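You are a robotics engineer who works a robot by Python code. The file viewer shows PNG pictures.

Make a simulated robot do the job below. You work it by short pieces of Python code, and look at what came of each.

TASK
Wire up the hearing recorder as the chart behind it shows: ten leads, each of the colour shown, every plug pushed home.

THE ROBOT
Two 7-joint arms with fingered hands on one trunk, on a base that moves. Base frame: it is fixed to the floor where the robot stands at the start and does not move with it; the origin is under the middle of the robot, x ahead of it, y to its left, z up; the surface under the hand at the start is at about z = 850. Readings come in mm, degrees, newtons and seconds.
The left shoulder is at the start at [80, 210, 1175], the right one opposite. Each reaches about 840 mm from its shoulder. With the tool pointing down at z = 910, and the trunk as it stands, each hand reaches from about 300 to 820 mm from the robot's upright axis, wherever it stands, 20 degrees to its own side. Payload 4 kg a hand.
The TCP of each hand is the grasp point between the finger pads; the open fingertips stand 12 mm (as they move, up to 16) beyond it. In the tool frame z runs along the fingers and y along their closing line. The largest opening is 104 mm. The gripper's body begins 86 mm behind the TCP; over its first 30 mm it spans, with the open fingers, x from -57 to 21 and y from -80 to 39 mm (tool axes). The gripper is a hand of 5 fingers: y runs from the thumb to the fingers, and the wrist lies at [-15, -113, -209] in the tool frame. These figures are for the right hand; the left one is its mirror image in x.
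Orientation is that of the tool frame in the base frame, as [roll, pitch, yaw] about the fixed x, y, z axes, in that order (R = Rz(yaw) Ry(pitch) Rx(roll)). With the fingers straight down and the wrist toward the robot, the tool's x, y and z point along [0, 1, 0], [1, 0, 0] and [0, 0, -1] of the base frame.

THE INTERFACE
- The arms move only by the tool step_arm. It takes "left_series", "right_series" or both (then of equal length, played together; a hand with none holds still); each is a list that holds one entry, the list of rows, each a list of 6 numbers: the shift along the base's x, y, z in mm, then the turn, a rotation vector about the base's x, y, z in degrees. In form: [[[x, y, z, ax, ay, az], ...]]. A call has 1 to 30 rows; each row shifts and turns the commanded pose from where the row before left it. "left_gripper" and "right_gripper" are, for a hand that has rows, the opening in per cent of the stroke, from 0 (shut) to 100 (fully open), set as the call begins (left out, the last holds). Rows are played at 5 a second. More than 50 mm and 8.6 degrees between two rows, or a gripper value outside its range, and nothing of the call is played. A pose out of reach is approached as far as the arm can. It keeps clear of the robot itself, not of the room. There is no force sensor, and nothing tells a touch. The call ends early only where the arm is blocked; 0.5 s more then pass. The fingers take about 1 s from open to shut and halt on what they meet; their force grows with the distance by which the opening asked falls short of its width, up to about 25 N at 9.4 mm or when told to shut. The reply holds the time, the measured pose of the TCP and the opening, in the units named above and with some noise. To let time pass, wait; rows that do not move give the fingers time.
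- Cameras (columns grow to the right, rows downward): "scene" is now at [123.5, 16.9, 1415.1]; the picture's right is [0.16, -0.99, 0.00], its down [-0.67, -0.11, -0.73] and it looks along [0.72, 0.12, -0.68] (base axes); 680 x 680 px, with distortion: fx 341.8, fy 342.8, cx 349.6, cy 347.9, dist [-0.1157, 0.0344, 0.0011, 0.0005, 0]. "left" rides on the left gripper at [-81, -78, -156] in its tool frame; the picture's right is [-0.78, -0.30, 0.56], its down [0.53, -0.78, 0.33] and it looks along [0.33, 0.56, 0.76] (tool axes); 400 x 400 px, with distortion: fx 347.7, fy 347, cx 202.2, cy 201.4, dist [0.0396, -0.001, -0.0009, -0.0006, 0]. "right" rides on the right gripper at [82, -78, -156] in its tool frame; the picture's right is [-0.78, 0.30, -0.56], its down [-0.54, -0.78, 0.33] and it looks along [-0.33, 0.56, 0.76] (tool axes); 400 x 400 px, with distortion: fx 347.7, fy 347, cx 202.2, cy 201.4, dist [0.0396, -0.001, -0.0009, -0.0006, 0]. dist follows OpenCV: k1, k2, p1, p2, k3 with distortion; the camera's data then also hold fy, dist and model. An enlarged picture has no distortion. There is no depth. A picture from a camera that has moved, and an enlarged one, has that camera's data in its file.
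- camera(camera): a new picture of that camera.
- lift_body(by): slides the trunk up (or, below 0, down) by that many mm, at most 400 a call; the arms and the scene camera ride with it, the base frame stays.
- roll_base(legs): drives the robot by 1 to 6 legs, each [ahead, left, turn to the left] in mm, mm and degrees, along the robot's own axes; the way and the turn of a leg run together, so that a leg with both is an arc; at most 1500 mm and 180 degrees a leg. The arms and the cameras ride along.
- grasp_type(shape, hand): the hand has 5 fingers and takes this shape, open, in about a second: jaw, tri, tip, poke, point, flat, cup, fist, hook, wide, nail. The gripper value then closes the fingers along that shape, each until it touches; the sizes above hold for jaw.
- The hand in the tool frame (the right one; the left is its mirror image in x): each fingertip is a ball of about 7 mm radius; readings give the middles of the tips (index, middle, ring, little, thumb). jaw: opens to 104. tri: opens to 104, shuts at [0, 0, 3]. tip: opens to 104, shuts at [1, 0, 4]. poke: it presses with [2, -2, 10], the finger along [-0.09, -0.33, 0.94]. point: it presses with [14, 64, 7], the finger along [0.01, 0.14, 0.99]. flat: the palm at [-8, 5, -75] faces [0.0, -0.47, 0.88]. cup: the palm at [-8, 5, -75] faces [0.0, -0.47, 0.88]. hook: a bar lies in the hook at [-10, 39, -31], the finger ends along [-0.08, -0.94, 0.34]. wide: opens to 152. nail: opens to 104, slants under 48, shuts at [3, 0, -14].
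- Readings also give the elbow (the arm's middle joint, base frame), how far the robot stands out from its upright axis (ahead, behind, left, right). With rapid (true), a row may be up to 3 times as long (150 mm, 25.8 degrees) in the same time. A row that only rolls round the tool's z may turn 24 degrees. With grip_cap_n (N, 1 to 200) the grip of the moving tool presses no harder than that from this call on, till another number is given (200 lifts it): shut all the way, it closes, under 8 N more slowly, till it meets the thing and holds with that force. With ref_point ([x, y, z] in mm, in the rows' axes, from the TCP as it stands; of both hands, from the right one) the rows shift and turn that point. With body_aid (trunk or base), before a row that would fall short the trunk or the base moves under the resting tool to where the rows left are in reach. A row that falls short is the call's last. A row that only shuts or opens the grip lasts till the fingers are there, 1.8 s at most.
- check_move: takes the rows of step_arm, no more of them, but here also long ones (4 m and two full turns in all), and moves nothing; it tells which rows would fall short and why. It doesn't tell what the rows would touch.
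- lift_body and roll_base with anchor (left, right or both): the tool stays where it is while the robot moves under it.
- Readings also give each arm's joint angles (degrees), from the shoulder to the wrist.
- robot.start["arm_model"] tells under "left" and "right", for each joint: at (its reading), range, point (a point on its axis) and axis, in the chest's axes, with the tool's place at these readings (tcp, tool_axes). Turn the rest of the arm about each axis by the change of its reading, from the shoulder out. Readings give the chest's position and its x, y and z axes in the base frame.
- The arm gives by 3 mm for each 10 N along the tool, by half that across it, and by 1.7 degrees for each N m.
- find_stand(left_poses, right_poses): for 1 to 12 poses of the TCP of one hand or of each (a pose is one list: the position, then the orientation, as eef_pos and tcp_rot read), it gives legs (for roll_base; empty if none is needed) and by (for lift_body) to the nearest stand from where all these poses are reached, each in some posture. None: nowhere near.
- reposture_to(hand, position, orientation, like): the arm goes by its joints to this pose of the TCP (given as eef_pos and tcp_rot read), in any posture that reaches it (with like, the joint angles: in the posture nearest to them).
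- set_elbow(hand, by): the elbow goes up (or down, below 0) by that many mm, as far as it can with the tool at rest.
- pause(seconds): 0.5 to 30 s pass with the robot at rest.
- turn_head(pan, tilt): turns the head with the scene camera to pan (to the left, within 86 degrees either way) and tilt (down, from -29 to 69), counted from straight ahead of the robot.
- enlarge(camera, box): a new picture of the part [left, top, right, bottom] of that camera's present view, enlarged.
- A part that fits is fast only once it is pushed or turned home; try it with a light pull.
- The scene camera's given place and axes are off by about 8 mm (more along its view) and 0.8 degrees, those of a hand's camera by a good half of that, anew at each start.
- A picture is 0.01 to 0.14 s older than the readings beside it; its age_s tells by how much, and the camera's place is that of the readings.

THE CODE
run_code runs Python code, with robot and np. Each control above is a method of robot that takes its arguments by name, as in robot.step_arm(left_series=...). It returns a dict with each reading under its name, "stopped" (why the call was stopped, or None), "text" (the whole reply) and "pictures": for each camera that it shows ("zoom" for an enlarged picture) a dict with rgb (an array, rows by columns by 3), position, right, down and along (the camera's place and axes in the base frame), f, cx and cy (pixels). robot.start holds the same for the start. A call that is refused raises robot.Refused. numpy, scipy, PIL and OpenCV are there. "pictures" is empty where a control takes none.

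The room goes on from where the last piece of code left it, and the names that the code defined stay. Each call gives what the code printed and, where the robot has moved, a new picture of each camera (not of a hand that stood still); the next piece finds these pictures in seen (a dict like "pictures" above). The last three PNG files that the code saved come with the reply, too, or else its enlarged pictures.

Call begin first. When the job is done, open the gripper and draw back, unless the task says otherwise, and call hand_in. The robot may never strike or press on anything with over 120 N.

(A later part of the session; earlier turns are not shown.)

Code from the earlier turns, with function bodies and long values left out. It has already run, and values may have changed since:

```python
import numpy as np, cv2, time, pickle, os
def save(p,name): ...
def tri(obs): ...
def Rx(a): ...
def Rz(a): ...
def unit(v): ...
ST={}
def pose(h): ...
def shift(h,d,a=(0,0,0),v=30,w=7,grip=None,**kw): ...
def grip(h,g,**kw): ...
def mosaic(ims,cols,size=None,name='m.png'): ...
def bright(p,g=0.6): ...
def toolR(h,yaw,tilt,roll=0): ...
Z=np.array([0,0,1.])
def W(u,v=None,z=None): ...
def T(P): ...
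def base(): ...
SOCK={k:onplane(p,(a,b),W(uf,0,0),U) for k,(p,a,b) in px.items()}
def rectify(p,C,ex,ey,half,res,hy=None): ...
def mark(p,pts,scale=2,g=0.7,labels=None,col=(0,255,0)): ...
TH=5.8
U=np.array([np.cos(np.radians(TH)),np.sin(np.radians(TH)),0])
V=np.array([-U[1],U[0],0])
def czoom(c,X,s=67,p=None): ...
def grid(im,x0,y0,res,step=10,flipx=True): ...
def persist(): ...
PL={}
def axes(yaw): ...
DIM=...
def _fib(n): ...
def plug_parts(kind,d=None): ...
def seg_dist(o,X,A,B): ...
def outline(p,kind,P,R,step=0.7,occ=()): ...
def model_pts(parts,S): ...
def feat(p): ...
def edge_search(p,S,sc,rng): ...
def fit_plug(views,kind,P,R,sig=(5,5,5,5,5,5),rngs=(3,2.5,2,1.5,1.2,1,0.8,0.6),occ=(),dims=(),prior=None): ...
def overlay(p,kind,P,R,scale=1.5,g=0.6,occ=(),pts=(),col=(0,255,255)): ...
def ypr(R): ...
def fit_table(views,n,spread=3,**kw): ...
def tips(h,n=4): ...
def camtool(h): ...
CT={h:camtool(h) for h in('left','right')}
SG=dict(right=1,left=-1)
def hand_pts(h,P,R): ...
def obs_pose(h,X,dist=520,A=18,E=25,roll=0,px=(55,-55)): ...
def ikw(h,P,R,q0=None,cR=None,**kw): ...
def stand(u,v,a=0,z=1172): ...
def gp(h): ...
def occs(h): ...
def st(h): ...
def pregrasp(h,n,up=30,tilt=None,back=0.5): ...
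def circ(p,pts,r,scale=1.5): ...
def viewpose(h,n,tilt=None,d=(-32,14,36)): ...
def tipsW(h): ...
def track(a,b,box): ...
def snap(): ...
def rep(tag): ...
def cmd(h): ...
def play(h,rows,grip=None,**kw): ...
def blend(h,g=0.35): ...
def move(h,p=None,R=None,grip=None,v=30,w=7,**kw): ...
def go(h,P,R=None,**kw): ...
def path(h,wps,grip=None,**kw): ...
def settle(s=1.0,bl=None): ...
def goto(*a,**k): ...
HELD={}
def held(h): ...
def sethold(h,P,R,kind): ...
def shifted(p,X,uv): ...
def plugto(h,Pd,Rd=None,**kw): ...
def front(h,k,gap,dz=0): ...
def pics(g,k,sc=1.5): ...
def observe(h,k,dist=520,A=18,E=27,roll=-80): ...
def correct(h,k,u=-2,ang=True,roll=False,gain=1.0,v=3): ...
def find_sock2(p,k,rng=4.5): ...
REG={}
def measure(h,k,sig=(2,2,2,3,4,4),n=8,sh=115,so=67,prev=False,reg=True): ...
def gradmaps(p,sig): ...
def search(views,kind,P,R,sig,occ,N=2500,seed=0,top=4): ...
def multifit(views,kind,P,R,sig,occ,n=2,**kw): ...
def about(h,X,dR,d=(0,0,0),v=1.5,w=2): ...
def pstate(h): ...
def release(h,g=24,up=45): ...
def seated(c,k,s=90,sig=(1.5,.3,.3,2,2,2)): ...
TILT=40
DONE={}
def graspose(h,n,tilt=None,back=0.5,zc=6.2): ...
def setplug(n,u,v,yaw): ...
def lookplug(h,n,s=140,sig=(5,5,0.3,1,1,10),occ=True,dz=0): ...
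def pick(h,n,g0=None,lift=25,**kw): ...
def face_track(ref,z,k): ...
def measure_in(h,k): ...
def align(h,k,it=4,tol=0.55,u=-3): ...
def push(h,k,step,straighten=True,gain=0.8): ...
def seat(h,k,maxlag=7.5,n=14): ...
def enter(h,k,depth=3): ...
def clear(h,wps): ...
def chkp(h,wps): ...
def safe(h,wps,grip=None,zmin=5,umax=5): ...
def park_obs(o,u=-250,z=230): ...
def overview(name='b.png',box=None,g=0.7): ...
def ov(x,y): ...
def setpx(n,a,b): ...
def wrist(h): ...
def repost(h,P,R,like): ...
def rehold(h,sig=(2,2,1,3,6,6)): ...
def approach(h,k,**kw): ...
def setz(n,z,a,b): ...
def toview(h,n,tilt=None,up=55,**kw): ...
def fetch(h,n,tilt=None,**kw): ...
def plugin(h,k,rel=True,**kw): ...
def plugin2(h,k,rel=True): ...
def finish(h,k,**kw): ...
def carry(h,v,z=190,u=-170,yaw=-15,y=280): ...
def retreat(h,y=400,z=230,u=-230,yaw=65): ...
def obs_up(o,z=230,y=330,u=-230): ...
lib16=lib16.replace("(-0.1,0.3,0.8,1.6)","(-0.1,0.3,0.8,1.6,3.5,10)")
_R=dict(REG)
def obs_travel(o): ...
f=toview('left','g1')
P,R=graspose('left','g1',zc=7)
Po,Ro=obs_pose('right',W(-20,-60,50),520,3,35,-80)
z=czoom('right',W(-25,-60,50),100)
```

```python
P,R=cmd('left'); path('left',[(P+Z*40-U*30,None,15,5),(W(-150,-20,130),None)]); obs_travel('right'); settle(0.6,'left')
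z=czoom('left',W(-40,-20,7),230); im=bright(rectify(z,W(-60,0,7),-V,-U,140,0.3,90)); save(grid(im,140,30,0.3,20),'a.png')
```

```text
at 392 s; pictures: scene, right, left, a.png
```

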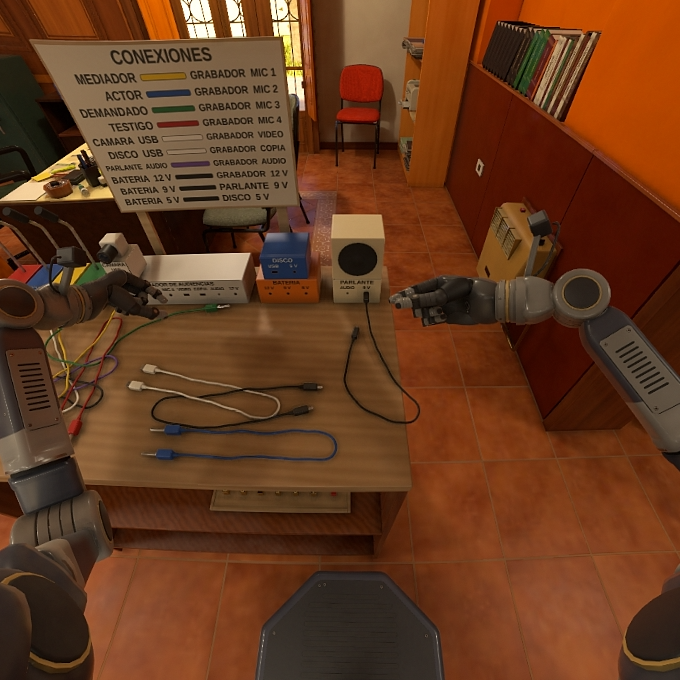

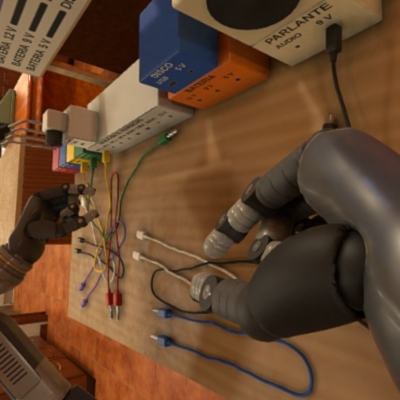

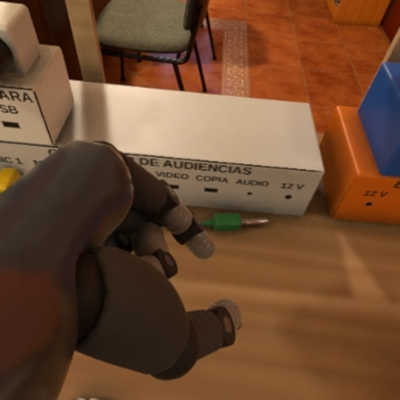

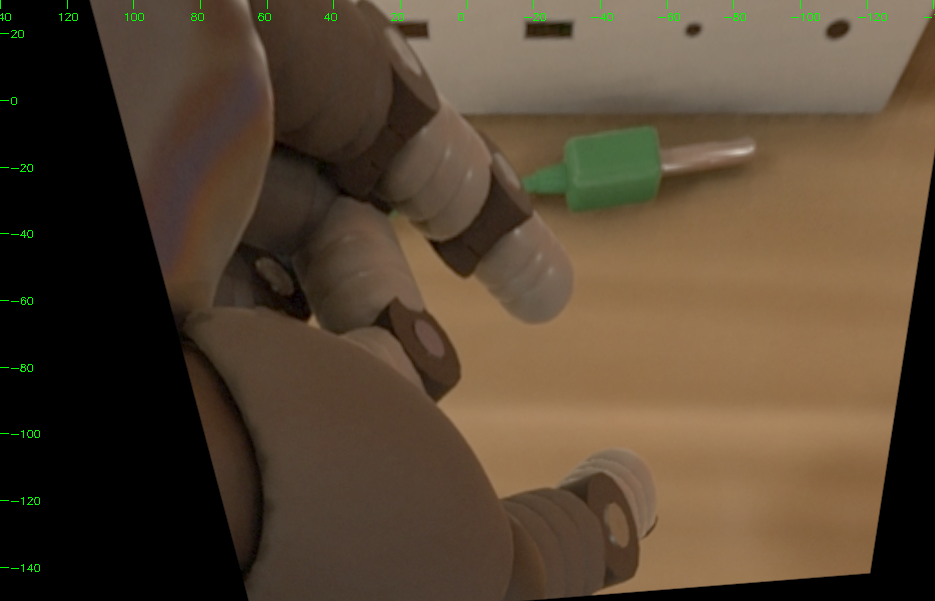

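```python
goto(-738,-280)
def probe_pose(h,u,v,z,yaw=0,tilt=25):
    R=toolR(h,TH+yaw,tilt,-2*SG[h]); return W(u,v,z)-R@gp(h),R
P,R=probe_pose('left',-15,14,32); safe('left',[(P-U*50+Z*50,R),(P-U*15+Z*5,R,15,5),(P,R,6,4)],grip=3,umax=45); settle(0.8,'left'); st('left')
z=czoom('left',W(-25,-5,7),170); zo=czoom('right',W(-25,0,15),67)
mosaic([mark(z,[W(-14,14,7),W(-14,14,0),W(0,14,0),W(-30,14,2)],1.3),mark(zo,[W(-14,14,7),W(-14,14,0),W(0,14,0),W(-30,14,2)],1.3)],2,name='a.png')
```

```text
base [-742.23 -282.21   -0.8 ]
left tcp [-19.4  16.3  35.7] w 3.2 q [  9.  61. -32.  42. -16. -85. 110.] elb [-408.  -27.  156.]
at 400 s; pictures: scene, right, left, a.png
```

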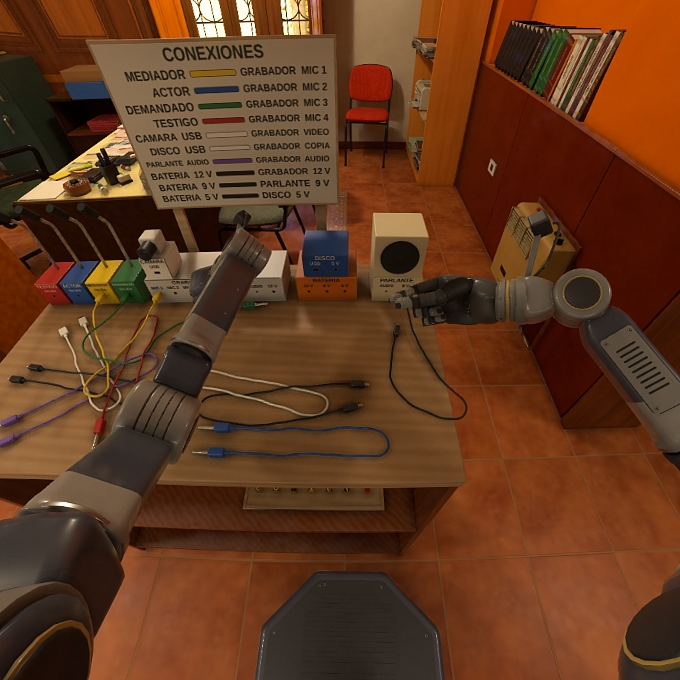

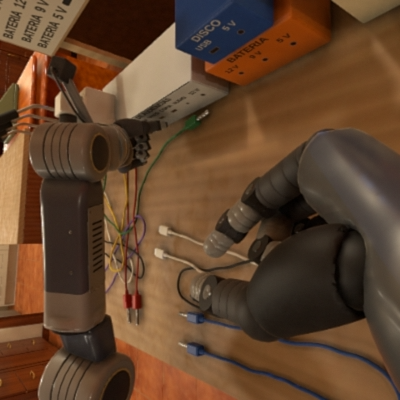

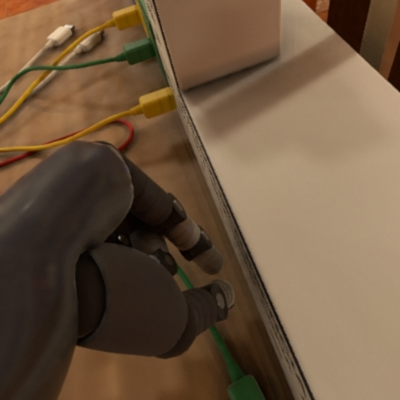

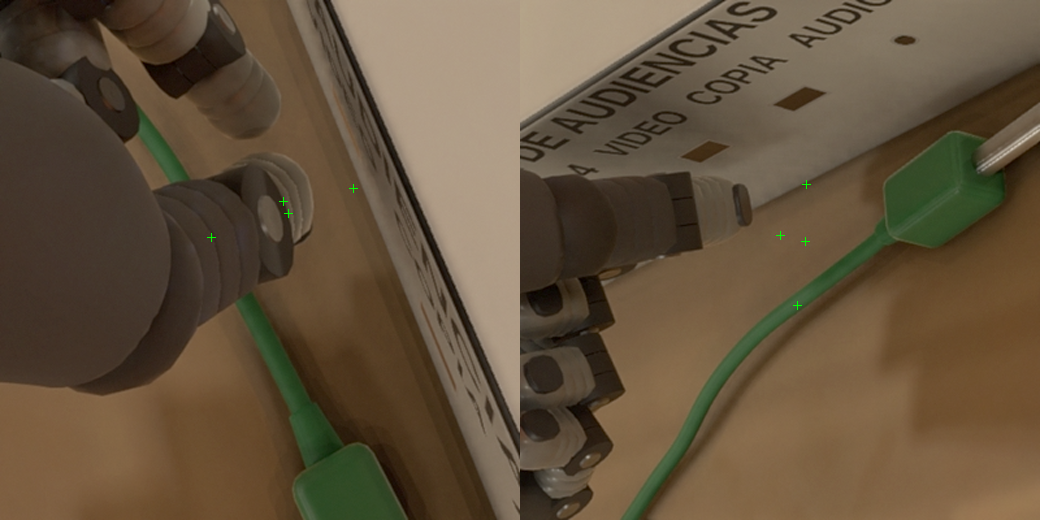

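```python
P,R=probe_pose('left',-14,12,6.8)
path('left',[(P,R,4,4),(P-U*95-V*8,R,5,4)]); settle(0.5)
P=cmd('left')[0]; path('left',[(P+U*3+Z*25,None,6,4),(W(-150,10,110),toolR('left',TH-50,35))],grip=3); settle(0.6,'left')
def topview(c,u,v,half=110,name='a.png',s=230):
    z=czoom(c,W(u,v,7),s); res=half/350; im=bright(rectify(z,W(u,v,7),-V,-U,half,res,half*0.8)); save(grid(im,v+half,u+half*0.8,res,20),name); return z
z=topview('left',-70,-20)
```

```text
at 410 s; pictures: scene, left, a.png
```

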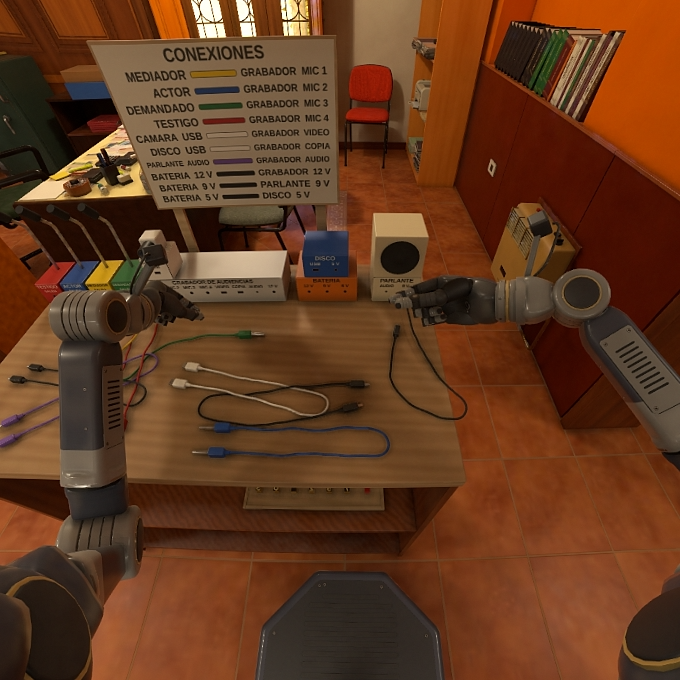

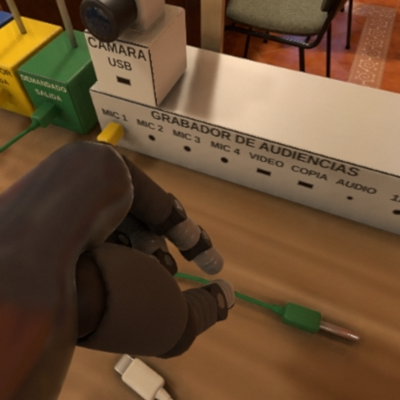

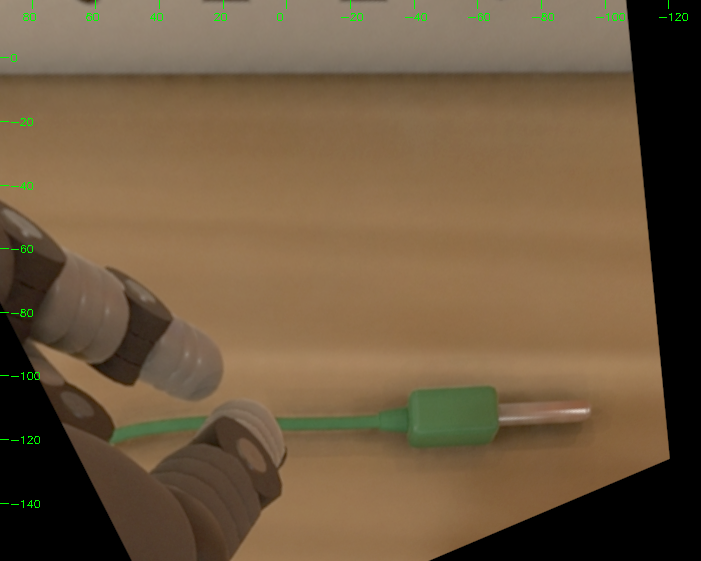

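```python
setplug('g1',-113,-52,-89)
if fetch('left','g1'):
    carry('left',96,z=130,u=-150)
    ok=plugin('left','M3')
```

```text
left tcp [-127.9  -16.3   44.7] w 26.1 q [ 43.  42. -28.  70.  62. -73.  -0.] elb [-525.   65.   83.]
g1 C [-114.4  -50.8    7.1] ypr [-86.9  -0.4   0.6] q [0.94] [227] moved [-1.4  1.2 -0.1]
picked: z lag 0.2 w 5.9 ypr [-93.1  -0.1   3.5] q [0.97] tips in plug [[-18.1, 11.6, 0.4], [-17.3, -11.1, 0.5]]
base [-737.69 -180.15   -1.  ]
left tcp [-145.4   98.7  130.8] w 5.1 q [ 27.  36. -33. 104. -14. -95.  92.] elb [-508.  106.   66.]
rehold q [0.95] turned [-1.1 -3.1 10.8] shift [0.1 3.2 0.6] w 5.1
rehold q [0.92] turned [-0.8  0.9  2.7] shift [ 0.1  1.2 -0.4] w 5.2
left tcp [-57.8  98.8  33.4] w 3.0 q [ 17.  41. -33.  73. -21. -80. 109.] elb [-478.   90.   78.]
tip [-15.44  -9.3  -11.03] ypr [-10.1 -12.5  -1.4] q [0.16 0.41] [172, 189] | l 0.99 [-0.  -0.4] r 0.98 [ 2.6 -0.8] BAD
at 434 s; pictures: scene, right, left, a.png
```

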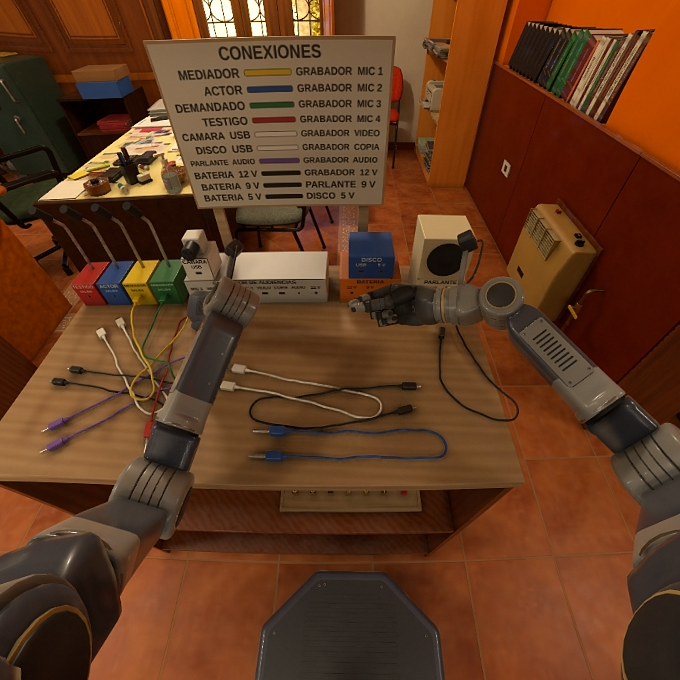

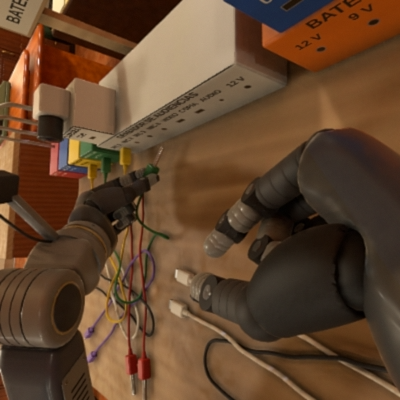

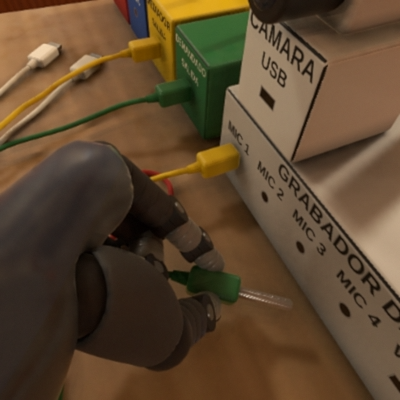

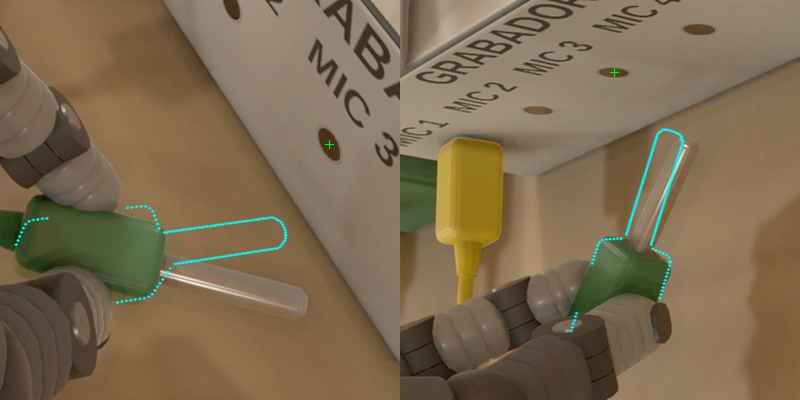

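```python
pstate('left'); shift('left',-25*U,v=8); settle(0.5); pstate('left')
ims=[bright(czoom('left',tipsW('left')[0],150))]
for F in (14,8):
    grip('left',0,grip_cap_n=F); settle(1.0); pstate('left'); ims.append(bright(czoom('left',tipsW('left')[0],150)))
mosaic(ims,3,name='a.png')
```

```text
lag [-0.9  0.   0. ] drot [-0.1 -0.1 -0.2] idx [-1.3, 7.1, 4.9] th [7.6, -12.7, 1.2] w 3.0
lag [ 0.1  1.6 -0.5] drot [-0.1 -0.1 -0.2] idx [-1.3, 7.1, 4.9] th [7.6, -12.7, 1.2] w 3.0
lag [ 0.2  1.6 -0.5] drot [-0.1 -0.1 -0.2] idx [-2.2, 6.6, 4.9] th [5.9, -15.5, 2.5] w 0.6
lag [ 0.2  1.6 -0.5] drot [-0.1 -0.1 -0.2] idx [-2.0, 8.4, 4.8] th [3.7, -15.9, 4.5] w 0.1
at 439 s; pictures: scene, left, a.png
```

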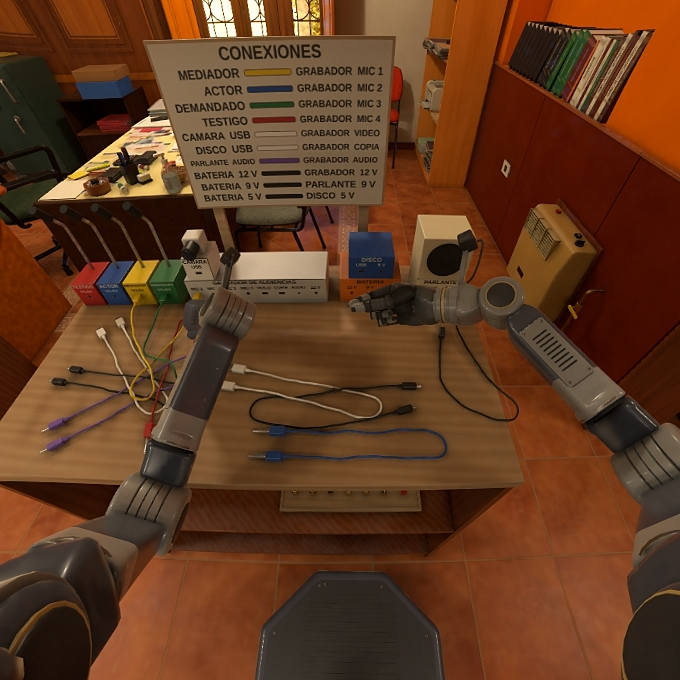

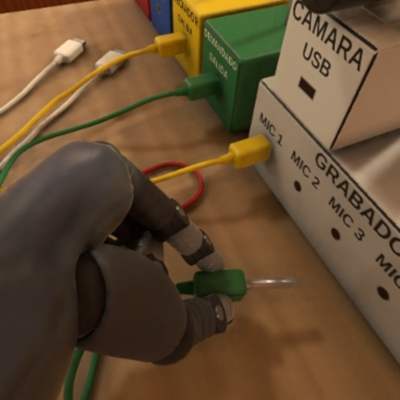

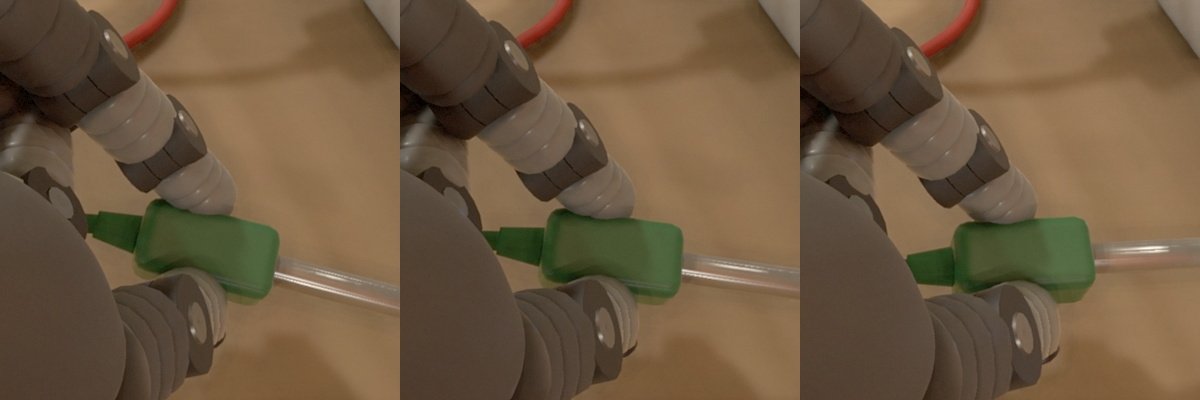

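```python
ims=[]
for F in (4,14):
    grip('left',0,grip_cap_n=F); settle(1.0); pstate('left'); ims.append(cv2.resize(bright(czoom('left',tipsW('left')[0],150)),(480,480)))
g=rehold('left',sig=(3,3,1.5,5,10,10)); print(ypr(g['R']),((tipsW('left')[[0,4]]-g['P'])@g['R']).round(1))
mosaic(ims+[g['im']],3,name='a.png')
```

```text
lag [ 0.2  1.6 -0.5] drot [-0.1 -0.1 -0.2] idx [-0.3, 8.2, 5.5] th [3.5, -16.7, 3.5] w 0.1
lag [ 0.2  1.6 -0.5] drot [-0.1 -0.1 -0.2] idx [-1.9, 7.1, 5.7] th [6.9, -14.9, 2.9] w 0.1
rehold q [0.64] turned [  2.6  11.8 -29.1] shift [-6.3 -9.1 -3.6] w 0.1
[-29.55 -11.67  -0.58] [[-16.3  12.    0.3]
 [-15.5 -11.6  -3. ]]
at 443 s; pictures: scene, a.png
```

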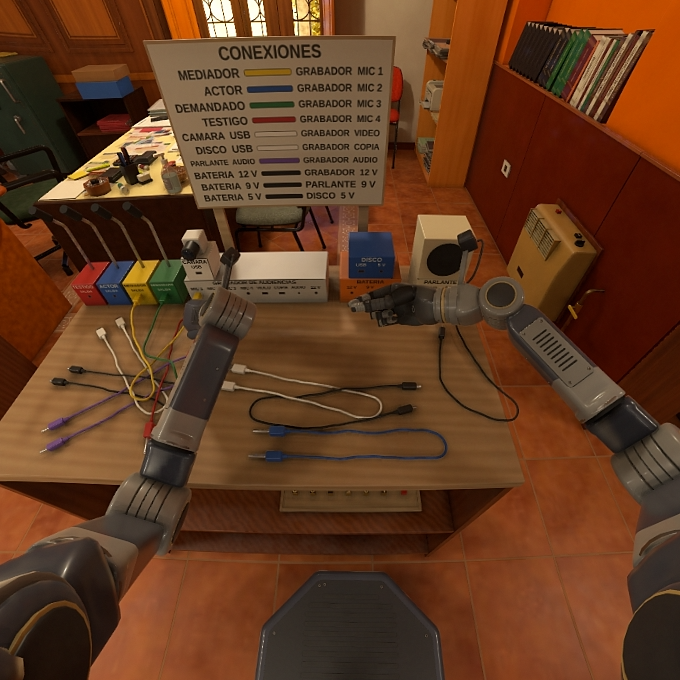

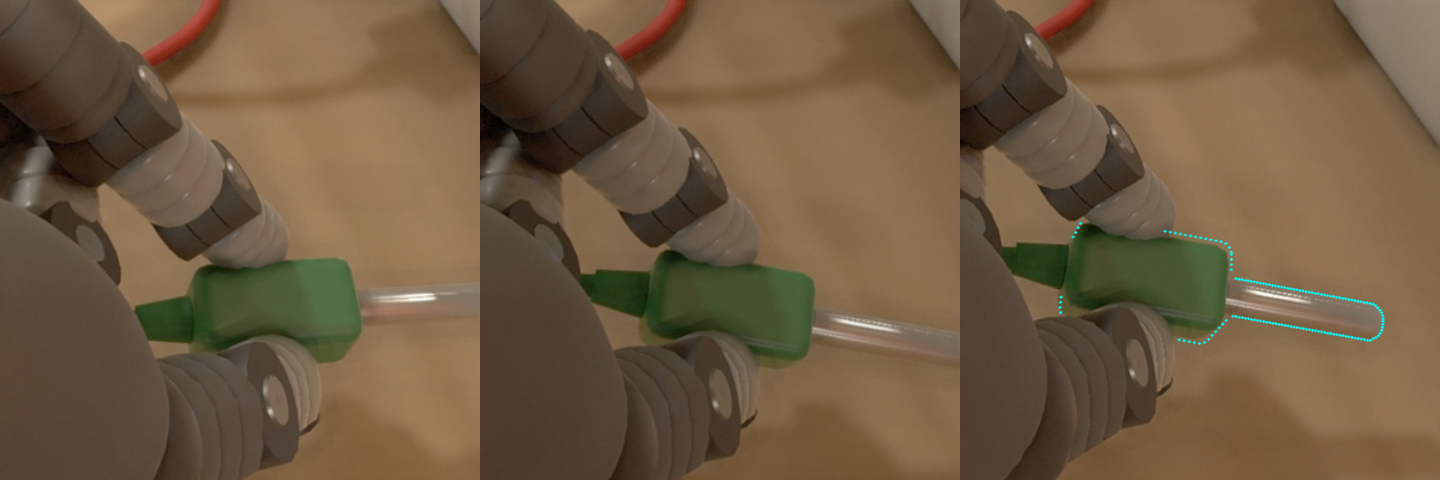

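```python
lib24 = r'''
def putdown(h,u,v,yaw,zc=None,g=None,look=True):
    kind=HELD[h]['kind']; d=DIM[kind]; n=HELD[h]['name']; Ph,Rh=held(h)
    Rd=Rz(TH+yaw)@Rx(0); Pd=W(u,v,d['H']/2 if zc is None else zc)+Rd[:,0]*d['L']/2
    P,R=plugto(h,Pd,Rd); safe(h,[(P+Z*25,R,15,5),(P+Z*5,R,6,4),(P+Z*0.3,R,2.5,4)],zmin=-8); settle(0.5)
    grip(h,d['W']+12,grip_cap_n=200); settle(0.5); HELD.pop(h); setplug(n,u,v,yaw)
    P=cmd(h)[0]; Pv,Rv=viewpose(h,n); path(h,[(P+Z*22,None,6,4),(Pv,Rv,12,5)]); settle(0.7,h)
    if look: return lookplug(h,n,sig=(8,8,.3,1,1,14))
'''
open('lib24.py','w').write(lib24); exec(lib24)
grip('left',0,grip_cap_n=5); settle(0.8); g=rehold('left',sig=(3,3,1.5,8,8,12)); print(ypr(g['R']))
if g['q'][0]>0.6:
    f=putdown('left',-85,55,-25); mosaic([g['im'],f['im']],2,name='a.png')
```

```text
rehold q [0.89] turned [ 9.6 -1.7  8.5] shift [ 0.7  1.  -0.6] w 0.1
[-21.14  -9.2   10.58]
g1 C [-75.4  51.2   7.2] ypr [-19.5  -0.   -0. ] q [0.27] [223] moved [ 9.6 -3.8  0. ]
at 452 s; pictures: scene, left, a.png
```

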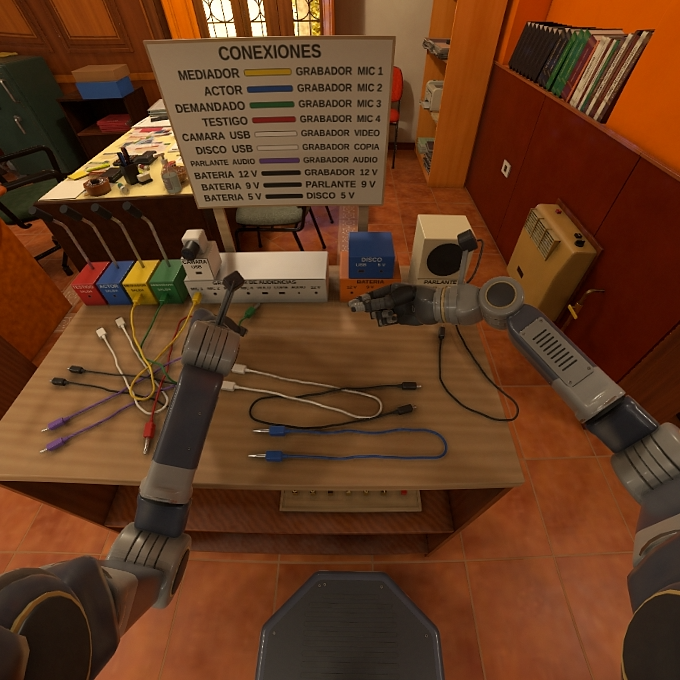

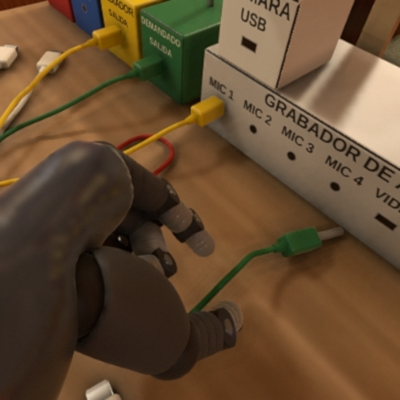

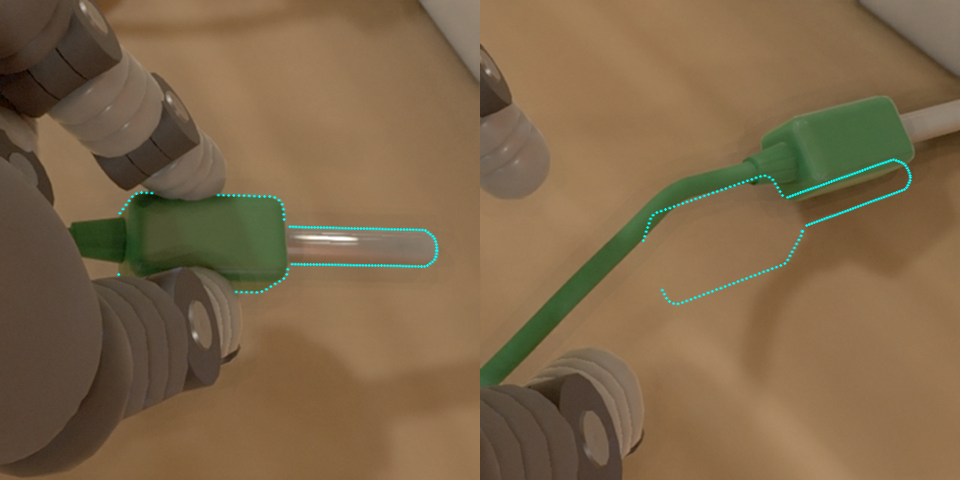

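```python
zl=czoom('left',W(-42,42,10),150); zr=czoom('right',W(-42,42,10),67); zr2=czoom('right',W(-120,90,10),170)
mosaic([bright(zl),bright(zr),bright(zr2)],3,560,name='a.png')
```

```text
at 452 s; pictures: a.png
```

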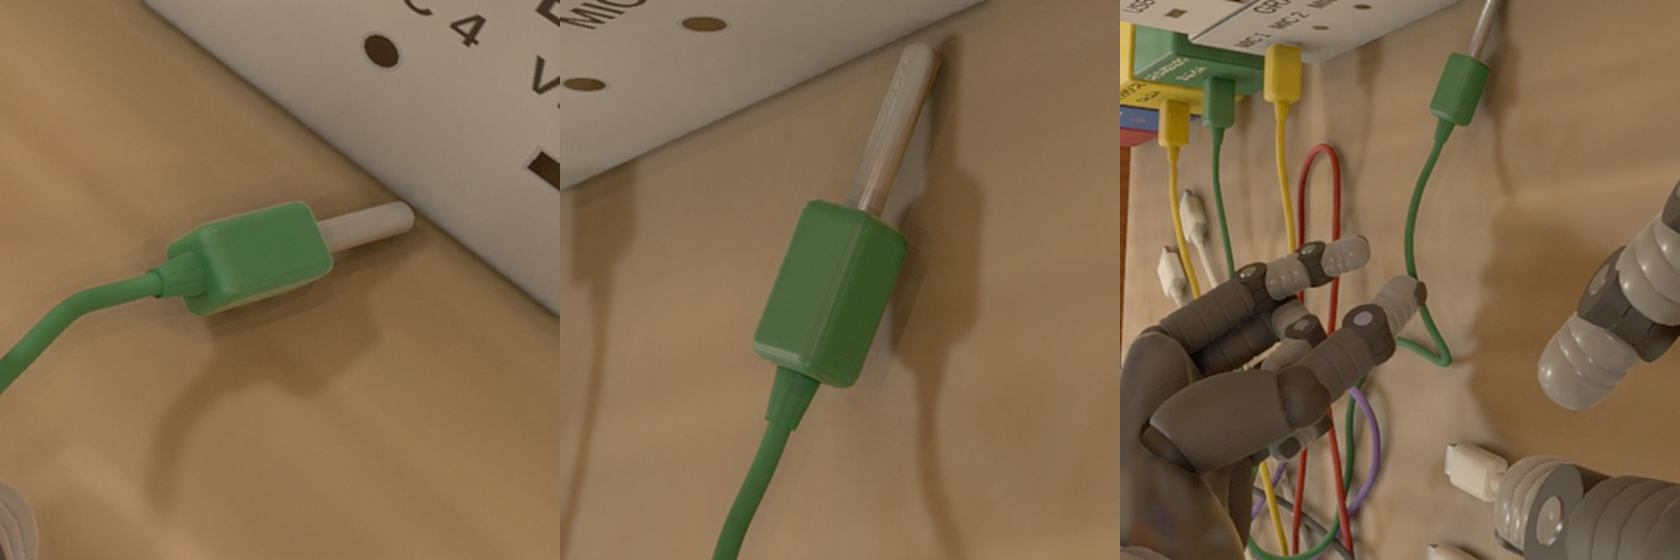

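```python
lib25 = r'''
def fit3d(views,n,tips,rears,occ=(),s=1.0):
    kind=PL[n]['kind']; d=DIM[kind]
    A,ea=tri([(z,np.array(a)*s) for z,a in zip(views,tips)]); B,eb=tri([(z,np.array(a)*s) for z,a in zip(views,rears)])
    x=unit(A-B); y=unit(np.cross(Z,x)); R=np.array([x,y,np.cross(x,y)]).T; P=B+x*d['L']; best=None; print(T(A),T(B),ea,eb,np.linalg.norm(A-B))
    for ro in (-30,0,30):
        f=multifit(views,kind,P,R@Rx(ro),(2.5,2.5,2.5,12,4,4),list(occ))
        if best is None or f['sc']>best['sc']: best=f
    f=best; f['C']=f['P']-f['R'][:,0]*d['L']/2; print(n,'C',T(f['C']).round(1),'ypr',ypr(f['R']).round(1),f['q']); PL[n].update(P=f['C'],yaw=ypr(f['R'])[0]+TH,fit=f); return f
'''
open('lib25.py','w').write(lib25); exec(lib25)
f=fit3d([zl,zr],'g1',[(405,216),(361,52)],[(195,272),(237,372)],s=400/560)
mosaic([overlay(z,'jack',f['P'],f['R'],1.3) for z in (zl,zr)],2,name='a.png')
```

```text
[-2.06 36.19 -1.7 ] [-54.56  52.93  10.73] [0.9, 0.9] [0.71, 0.71] 56.496390006507845
g1 C [-40.9  50.3   5.3] ypr [-16.6 -13.4  13.6] [0.7 0.8]
at 452 s; pictures: a.png
```

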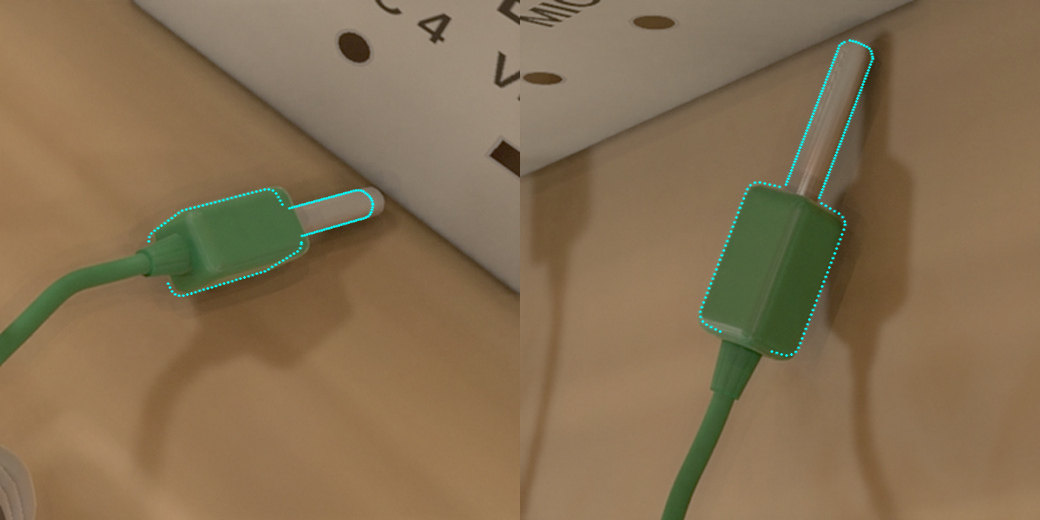

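```python
lib26 = r'''
GF=15
def regon(z,k):
    f=find_sock2(z,k); print('reg',k,round(f['score'],2),f['off'].round(1)); return shifted(z,SOCK[k],f['uv']) if f['score']>0.7 else z
def graspose3(h,n,tilt=None,back=0.5,dz=0):
    f=PL[n]['fit']; R=f['R']@toolR(h,0,TILT if tilt is None else tilt,-2*SG[h]); G=f['C']-f['R'][:,0]*back+f['R'][:,2]*dz+f.get('dp',0)
    return G-R@gp(h),R
def pick(h,n,g0=None,lift=25,full=False,F=None,**kw):
    kind=PL[n]['kind']; P,R=(graspose3 if full else graspose)(h,n,**kw); g0=g0 or DIM[kind]['W']+12; f=PL[n]['fit']; up=f['R'][:,2] if full else Z
    path(h,[(P+up*22,R,15,5),(P+up*4,R,6,4),(P,R,2,4)],grip=g0); settle(0.6)
    z0=T(pose(h)[0])[2]-T(P)[2]
    grip(h,0,grip_cap_n=F or GF); settle(0.8)
    zr=czoom(h,f['P']-6*f['R'][:,0],115+30*(kind=='jack')); g=multifit([zr],kind,f['P']+f.get('dp',0),f['R'],(2,2.5,0.5+full,3+4*full,2+2*full,5),occs(h))
    sethold(h,g['P'],g['R'],kind); HELD[h]['name']=n
    shift(h,Z*lift-U*(12*full),v=7); settle(0.6); Ph,Rh=held(h)
    zr=czoom(h,Ph-6*Rh[:,0],115+30*(kind=='jack')); g=multifit([zr],kind,Ph,Rh,(2,2,1,3,4,4),occs(h))
    if g['q'][0]>0.6: sethold(h,g['P'],g['R'],kind); HELD[h]['name']=n
    t=ST[h+'_fingertips']
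    print('picked: z lag %.1f'%z0,'w',ST[h+'_gripper_width'],'ypr',ypr(g['R']).round(1),'q',g['q'],'tips in plug',((tipsW(h)[[0,4]]-g['P'])@g['R']).round(1).tolist(),'tool',t[0],t[4])
    return overlay(zr,kind,g['P'],g['R'],1.2,occ=occs(h))
'''
open('lib26.py','w').write(lib26); exec(lib26)
vs=[regon(zl,'M4'),regon(zr,'M4')]
f=fit3d(vs,'g1',[(405,216),(361,52)],[(195,272),(237,372)],s=400/560)
f['dp']=zl['position']-vs[0]['position']; print(f['dp'])
P,R=graspose3('left','g1'); print(T(P+np.array([[0,21,4],[0,-22,2.5]])@R.T),clear('left',[(P,R)]))
mosaic([overlay(z,'jack',f['P'],f['R'],1.3) for z in vs],2,name='a.png')
```

```text
reg M4 0.99 [-0.7 -1. ]
reg M4 0.99 [ 2.5 -0.7]
[-4.59 34.77  1.75] [-56.74  51.08  14.46] [0.08, 0.08] [0.02, 0.02] 56.10386739414773
g1 C [-43.8  47.5  10.5] ypr [-16.8 -13.   17. ] [0.95 0.86]
[0.03 1.12 0.46]
[[-36.59  67.96  17.12]
 [-52.16  29.8    4.77]] (21, -30)
at 452 s; pictures: a.png
```

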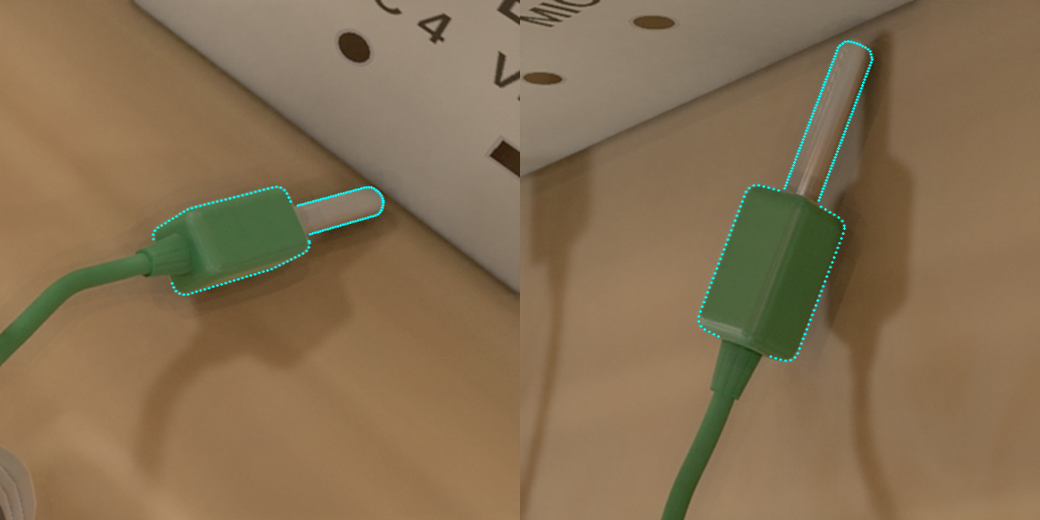

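```python
f0=dict(f); f['R']=f0['R']@Rx(-9)
P,R=graspose3('left','g1'); up=f['R'][:,2]
safe('left',[(P+up*30-U*10,R,15,5),(P+up*5,R,6,4),(P,R,2.5,4)],grip=26,zmin=0); settle(0.7)
z=czoom('left',f['C']+f['R'][:,0]*8,150); g=multifit([z],'jack',f0['P']+f['dp'],f0['R'],(3,3,2,8,5,5),occs('left')); print(T(g['P']),ypr(g['R']),g['q'],((tipsW('left')[[0,4]]-g['P'])@g['R']).round(1))
mosaic([overlay(z,'jack',g['P'],g['R'],1.2),cv2.resize(bright(czoom('right',f['C'],67)),(480,480))],2,name='a.png')
```

```text
[-29.77  42.63   6.29] [-17.07 -12.9   17.31] [0.97] [[-14.5  22.9  -2.4]
 [-15.4 -20.4   4.1]]
at 455 s; pictures: scene, left, a.png
```

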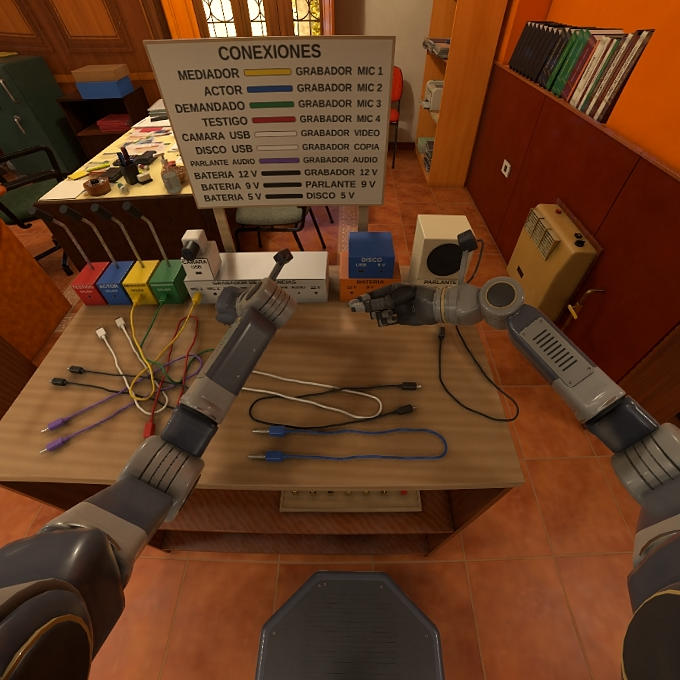

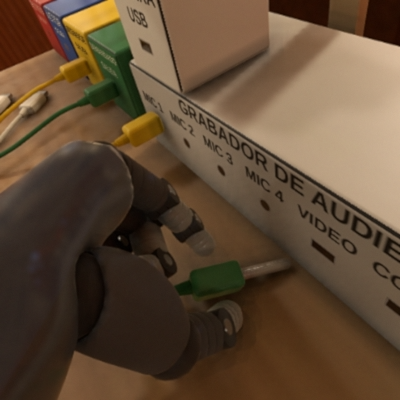

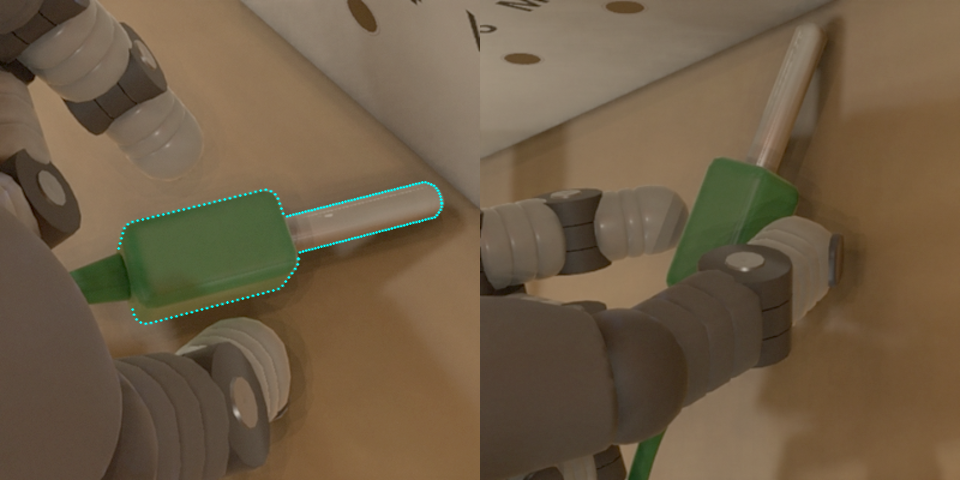

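```python
grip('left',0,grip_cap_n=15); settle(0.8); pstate('left')
sethold('left',g['P'],g['R']@Rx(-6),'jack'); HELD['left']['name']='g1'
shift('left',Z*25-U*15,v=7); settle(0.6); g=rehold('left',sig=(2,2,1.5,6,5,5)); pstate('left')
print(ypr(g['R']),((tipsW('left')[[0,4]]-g['P'])@g['R']).round(1)); save(g['im'],'a.png')
```

```text
lag [ 1.  -0.7 -0.2] drot [ 0.  -0.1  0. ] idx [-1.8, 9.6, 5.0] th [2.5, -14.0, 2.3] w 7.2
rehold q [0.78] turned [ 3.9  1.5 -8.8] shift [-0.9 -3.1 -1. ] w 7.0
lag [ 0.9 -0.7 -1.5] drot [ 0.  -0.1  0. ] idx [-1.8, 9.6, 5.0] th [2.2, -12.4, 1.8] w 7.0
[-25.61 -16.22  13.06] [[-13.9  12.8   0.2]
 [-15.6  -9.7   2. ]]
at 460 s; pictures: scene, left, a.png
```

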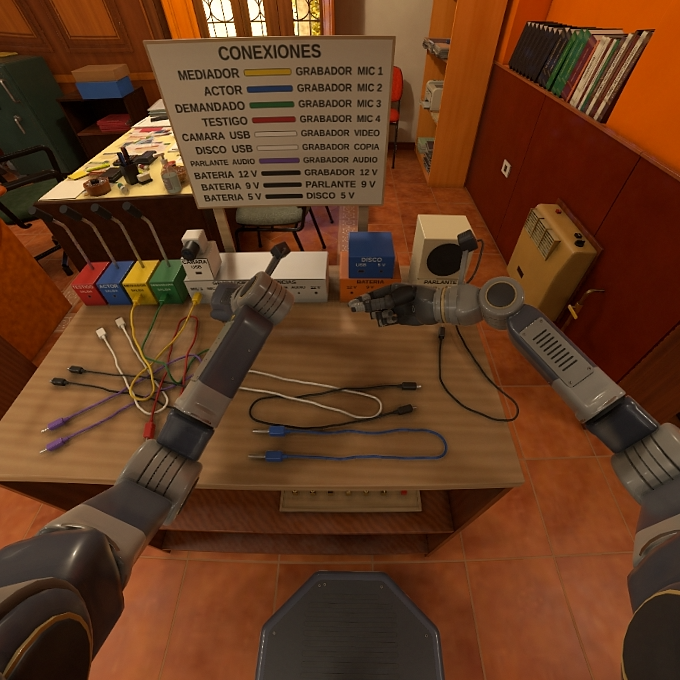

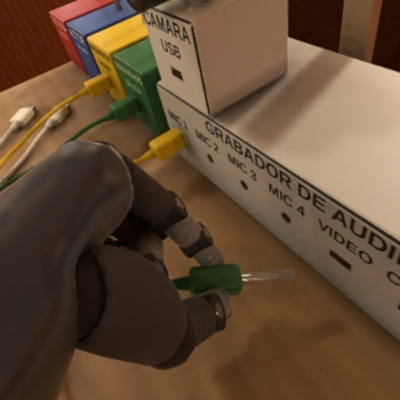

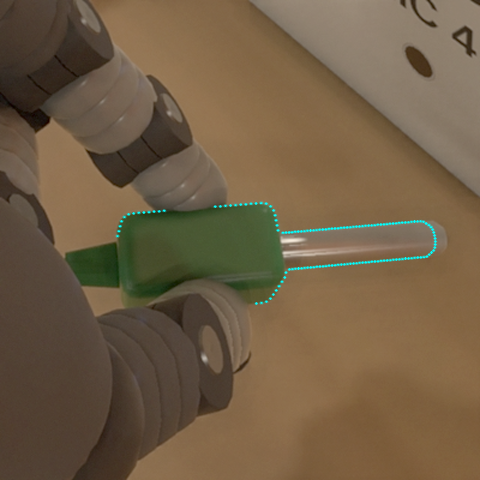

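```python
g=rehold('left',sig=(2,2,3,8,5,5)); print(ypr(g['R']))
ok=plugin('left','M3'); pstate('left')
```

```text
rehold q [0.78] turned [ 1.  -2.2 -0.9] shift [ 0.1 -0.   0.2] w 7.0
[-27.01 -14.25  13.66]
rehold q [0.8] turned [ 0.4 -4.9 -0.8] shift [0.7 2.  1.3] w 7.0
left tcp [-52.2  98.4  33. ] w 6.4 q [  8.  51. -27.  58. -21. -93. 124.] elb [-436.   66.  115.]
tip [-7.15  2.87 -0.6 ] ypr [ 3.5 -1.9 -0.5] q [0.81 0.81] [203, 176] | l 0.98 [0.9 0.3] r 0.97 [ 2.6 -0.8] 
tip [-3.23  0.21  0.13] ypr [ 0.7 -0.1 -0.9] q [0.8  0.81] [193, 181] | l 0.98 [ 1.2 -0.7] r 0.95 [ 2.6 -0.8] 
 gap 27.19 off [-0.2  0.1] ypr [ 0.4  0.  -1.3] q [0.87 0.75] trk 0.95 lag [ 0.1 -0.1 -0.4] thx 0.9 
 gap 24.06 off [-0.2  0.2] ypr [ 2.8  0.9 -2.1] q [0.9  0.79] trk 0.95 lag [ 1.  -0.5 -0.8] thx 2.3 
 gap 20.92 off [ 0.2 -0.5] ypr [-0.6 -2.5  0.5] q [0.93 0.66] trk 0.96 lag [-0.2  0.1 -1.3] thx 0.7 
 gap 15.72 off [-0.1  0.5] ypr [-1.   0.3  0.2] q [0.94 0.73] trk 0.94 lag [-1.3  0.8 -1.2] thx 1.4 
 gap 12.40 off [-0.1  0.2] ypr [ 0.7  1.  -0.7] q [0.82 0.76] trk 0.94 lag [-2.2 -0.9 -0.3] thx 1.4 
 gap 10.19 off [-0.1  0.2] ypr [-0.   1.  -0.5] q [0.8  0.85] trk 0.95 lag [-6.2  0.5  0.1] thx 2.4 
 gap 1.65 off [ 0.1 -0.1] ypr [ 0.2 -0.7 -0.2] q [1.   0.93] trk 0.94 lag [-3.2  0.7  0.1] thx 2.4 
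 gap 0.49 off [0.  0.1] ypr [ 0.  -1.1 -0.1] q [0.95 0.89] trk 0.92 lag [-3.9 -0.3  0.9] thx 2.4 
 gap 0.50 off [0.  0.1] ypr [ 0.1 -1.  -0.1] q [0.98 0.82] trk 0.92 lag [-5.5 -0.2  0.8] thx 3.9 
home
after release gap 0.15 [ 0.2 -0.2 -2.6] [0.93] trk 0.94
lag [-0.1 -0.4 -0.2] drot [0.1 0.1 0. ] idx [-0.4, 18.8, 3.6] th [0.5, -20.2, 2.6] w 22.7
at 487 s; pictures: scene, left, a.png
```

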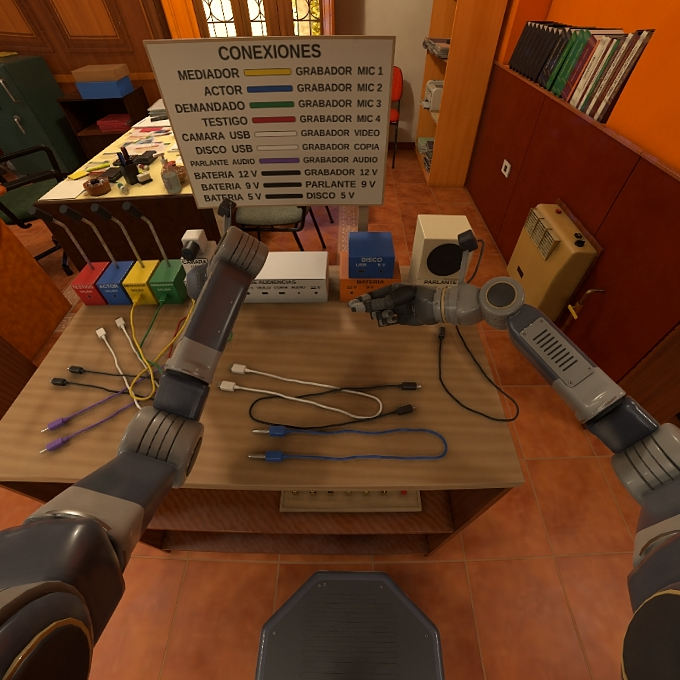

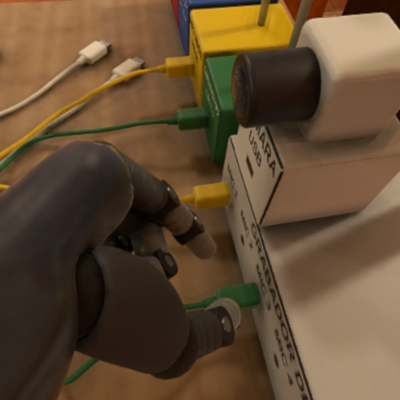

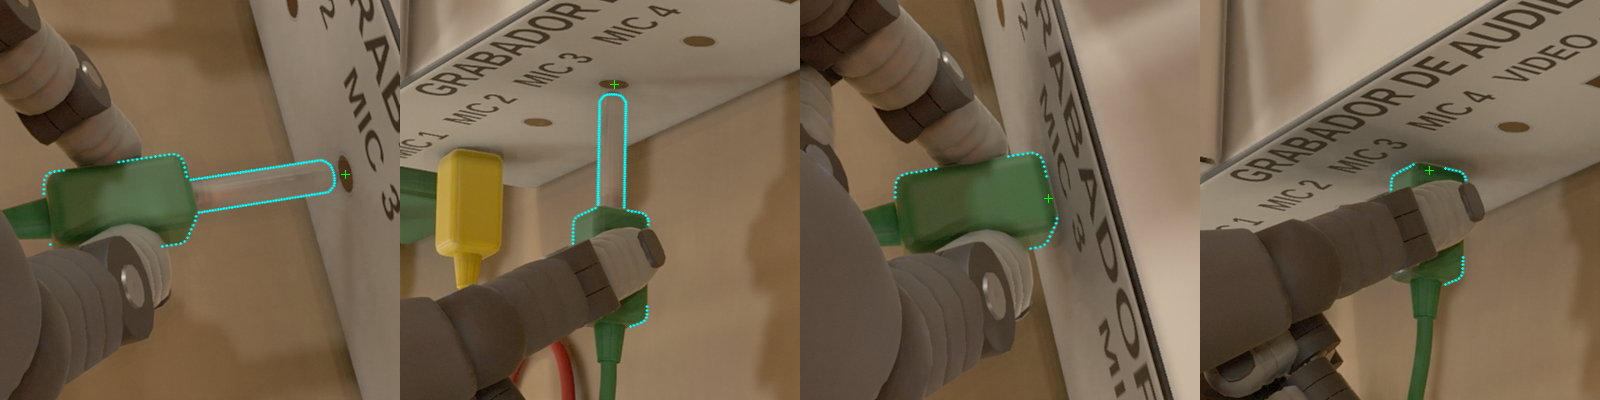

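```python
persist(); pickle.dump(dict(DIM=DIM,PL={k:{a:b for a,b in v.items() if a!='fit'} for k,v in PL.items()},DONE=DONE,CT=CT),open('state2.pkl','wb'))
retreat('left',480,250); obs_travel('right'); goto(-738,-40)
im=overview('a.png')
z=czoom('scene',W(-215,190,0),130); save(cv2.resize(bright(z,.65),(900,900),interpolation=cv2.INTER_CUBIC),'b.png')
```

```text
base [-735.98  -41.61   -1.1 ]
at 495 s; pictures: scene, right, left, a.png, b.png
```

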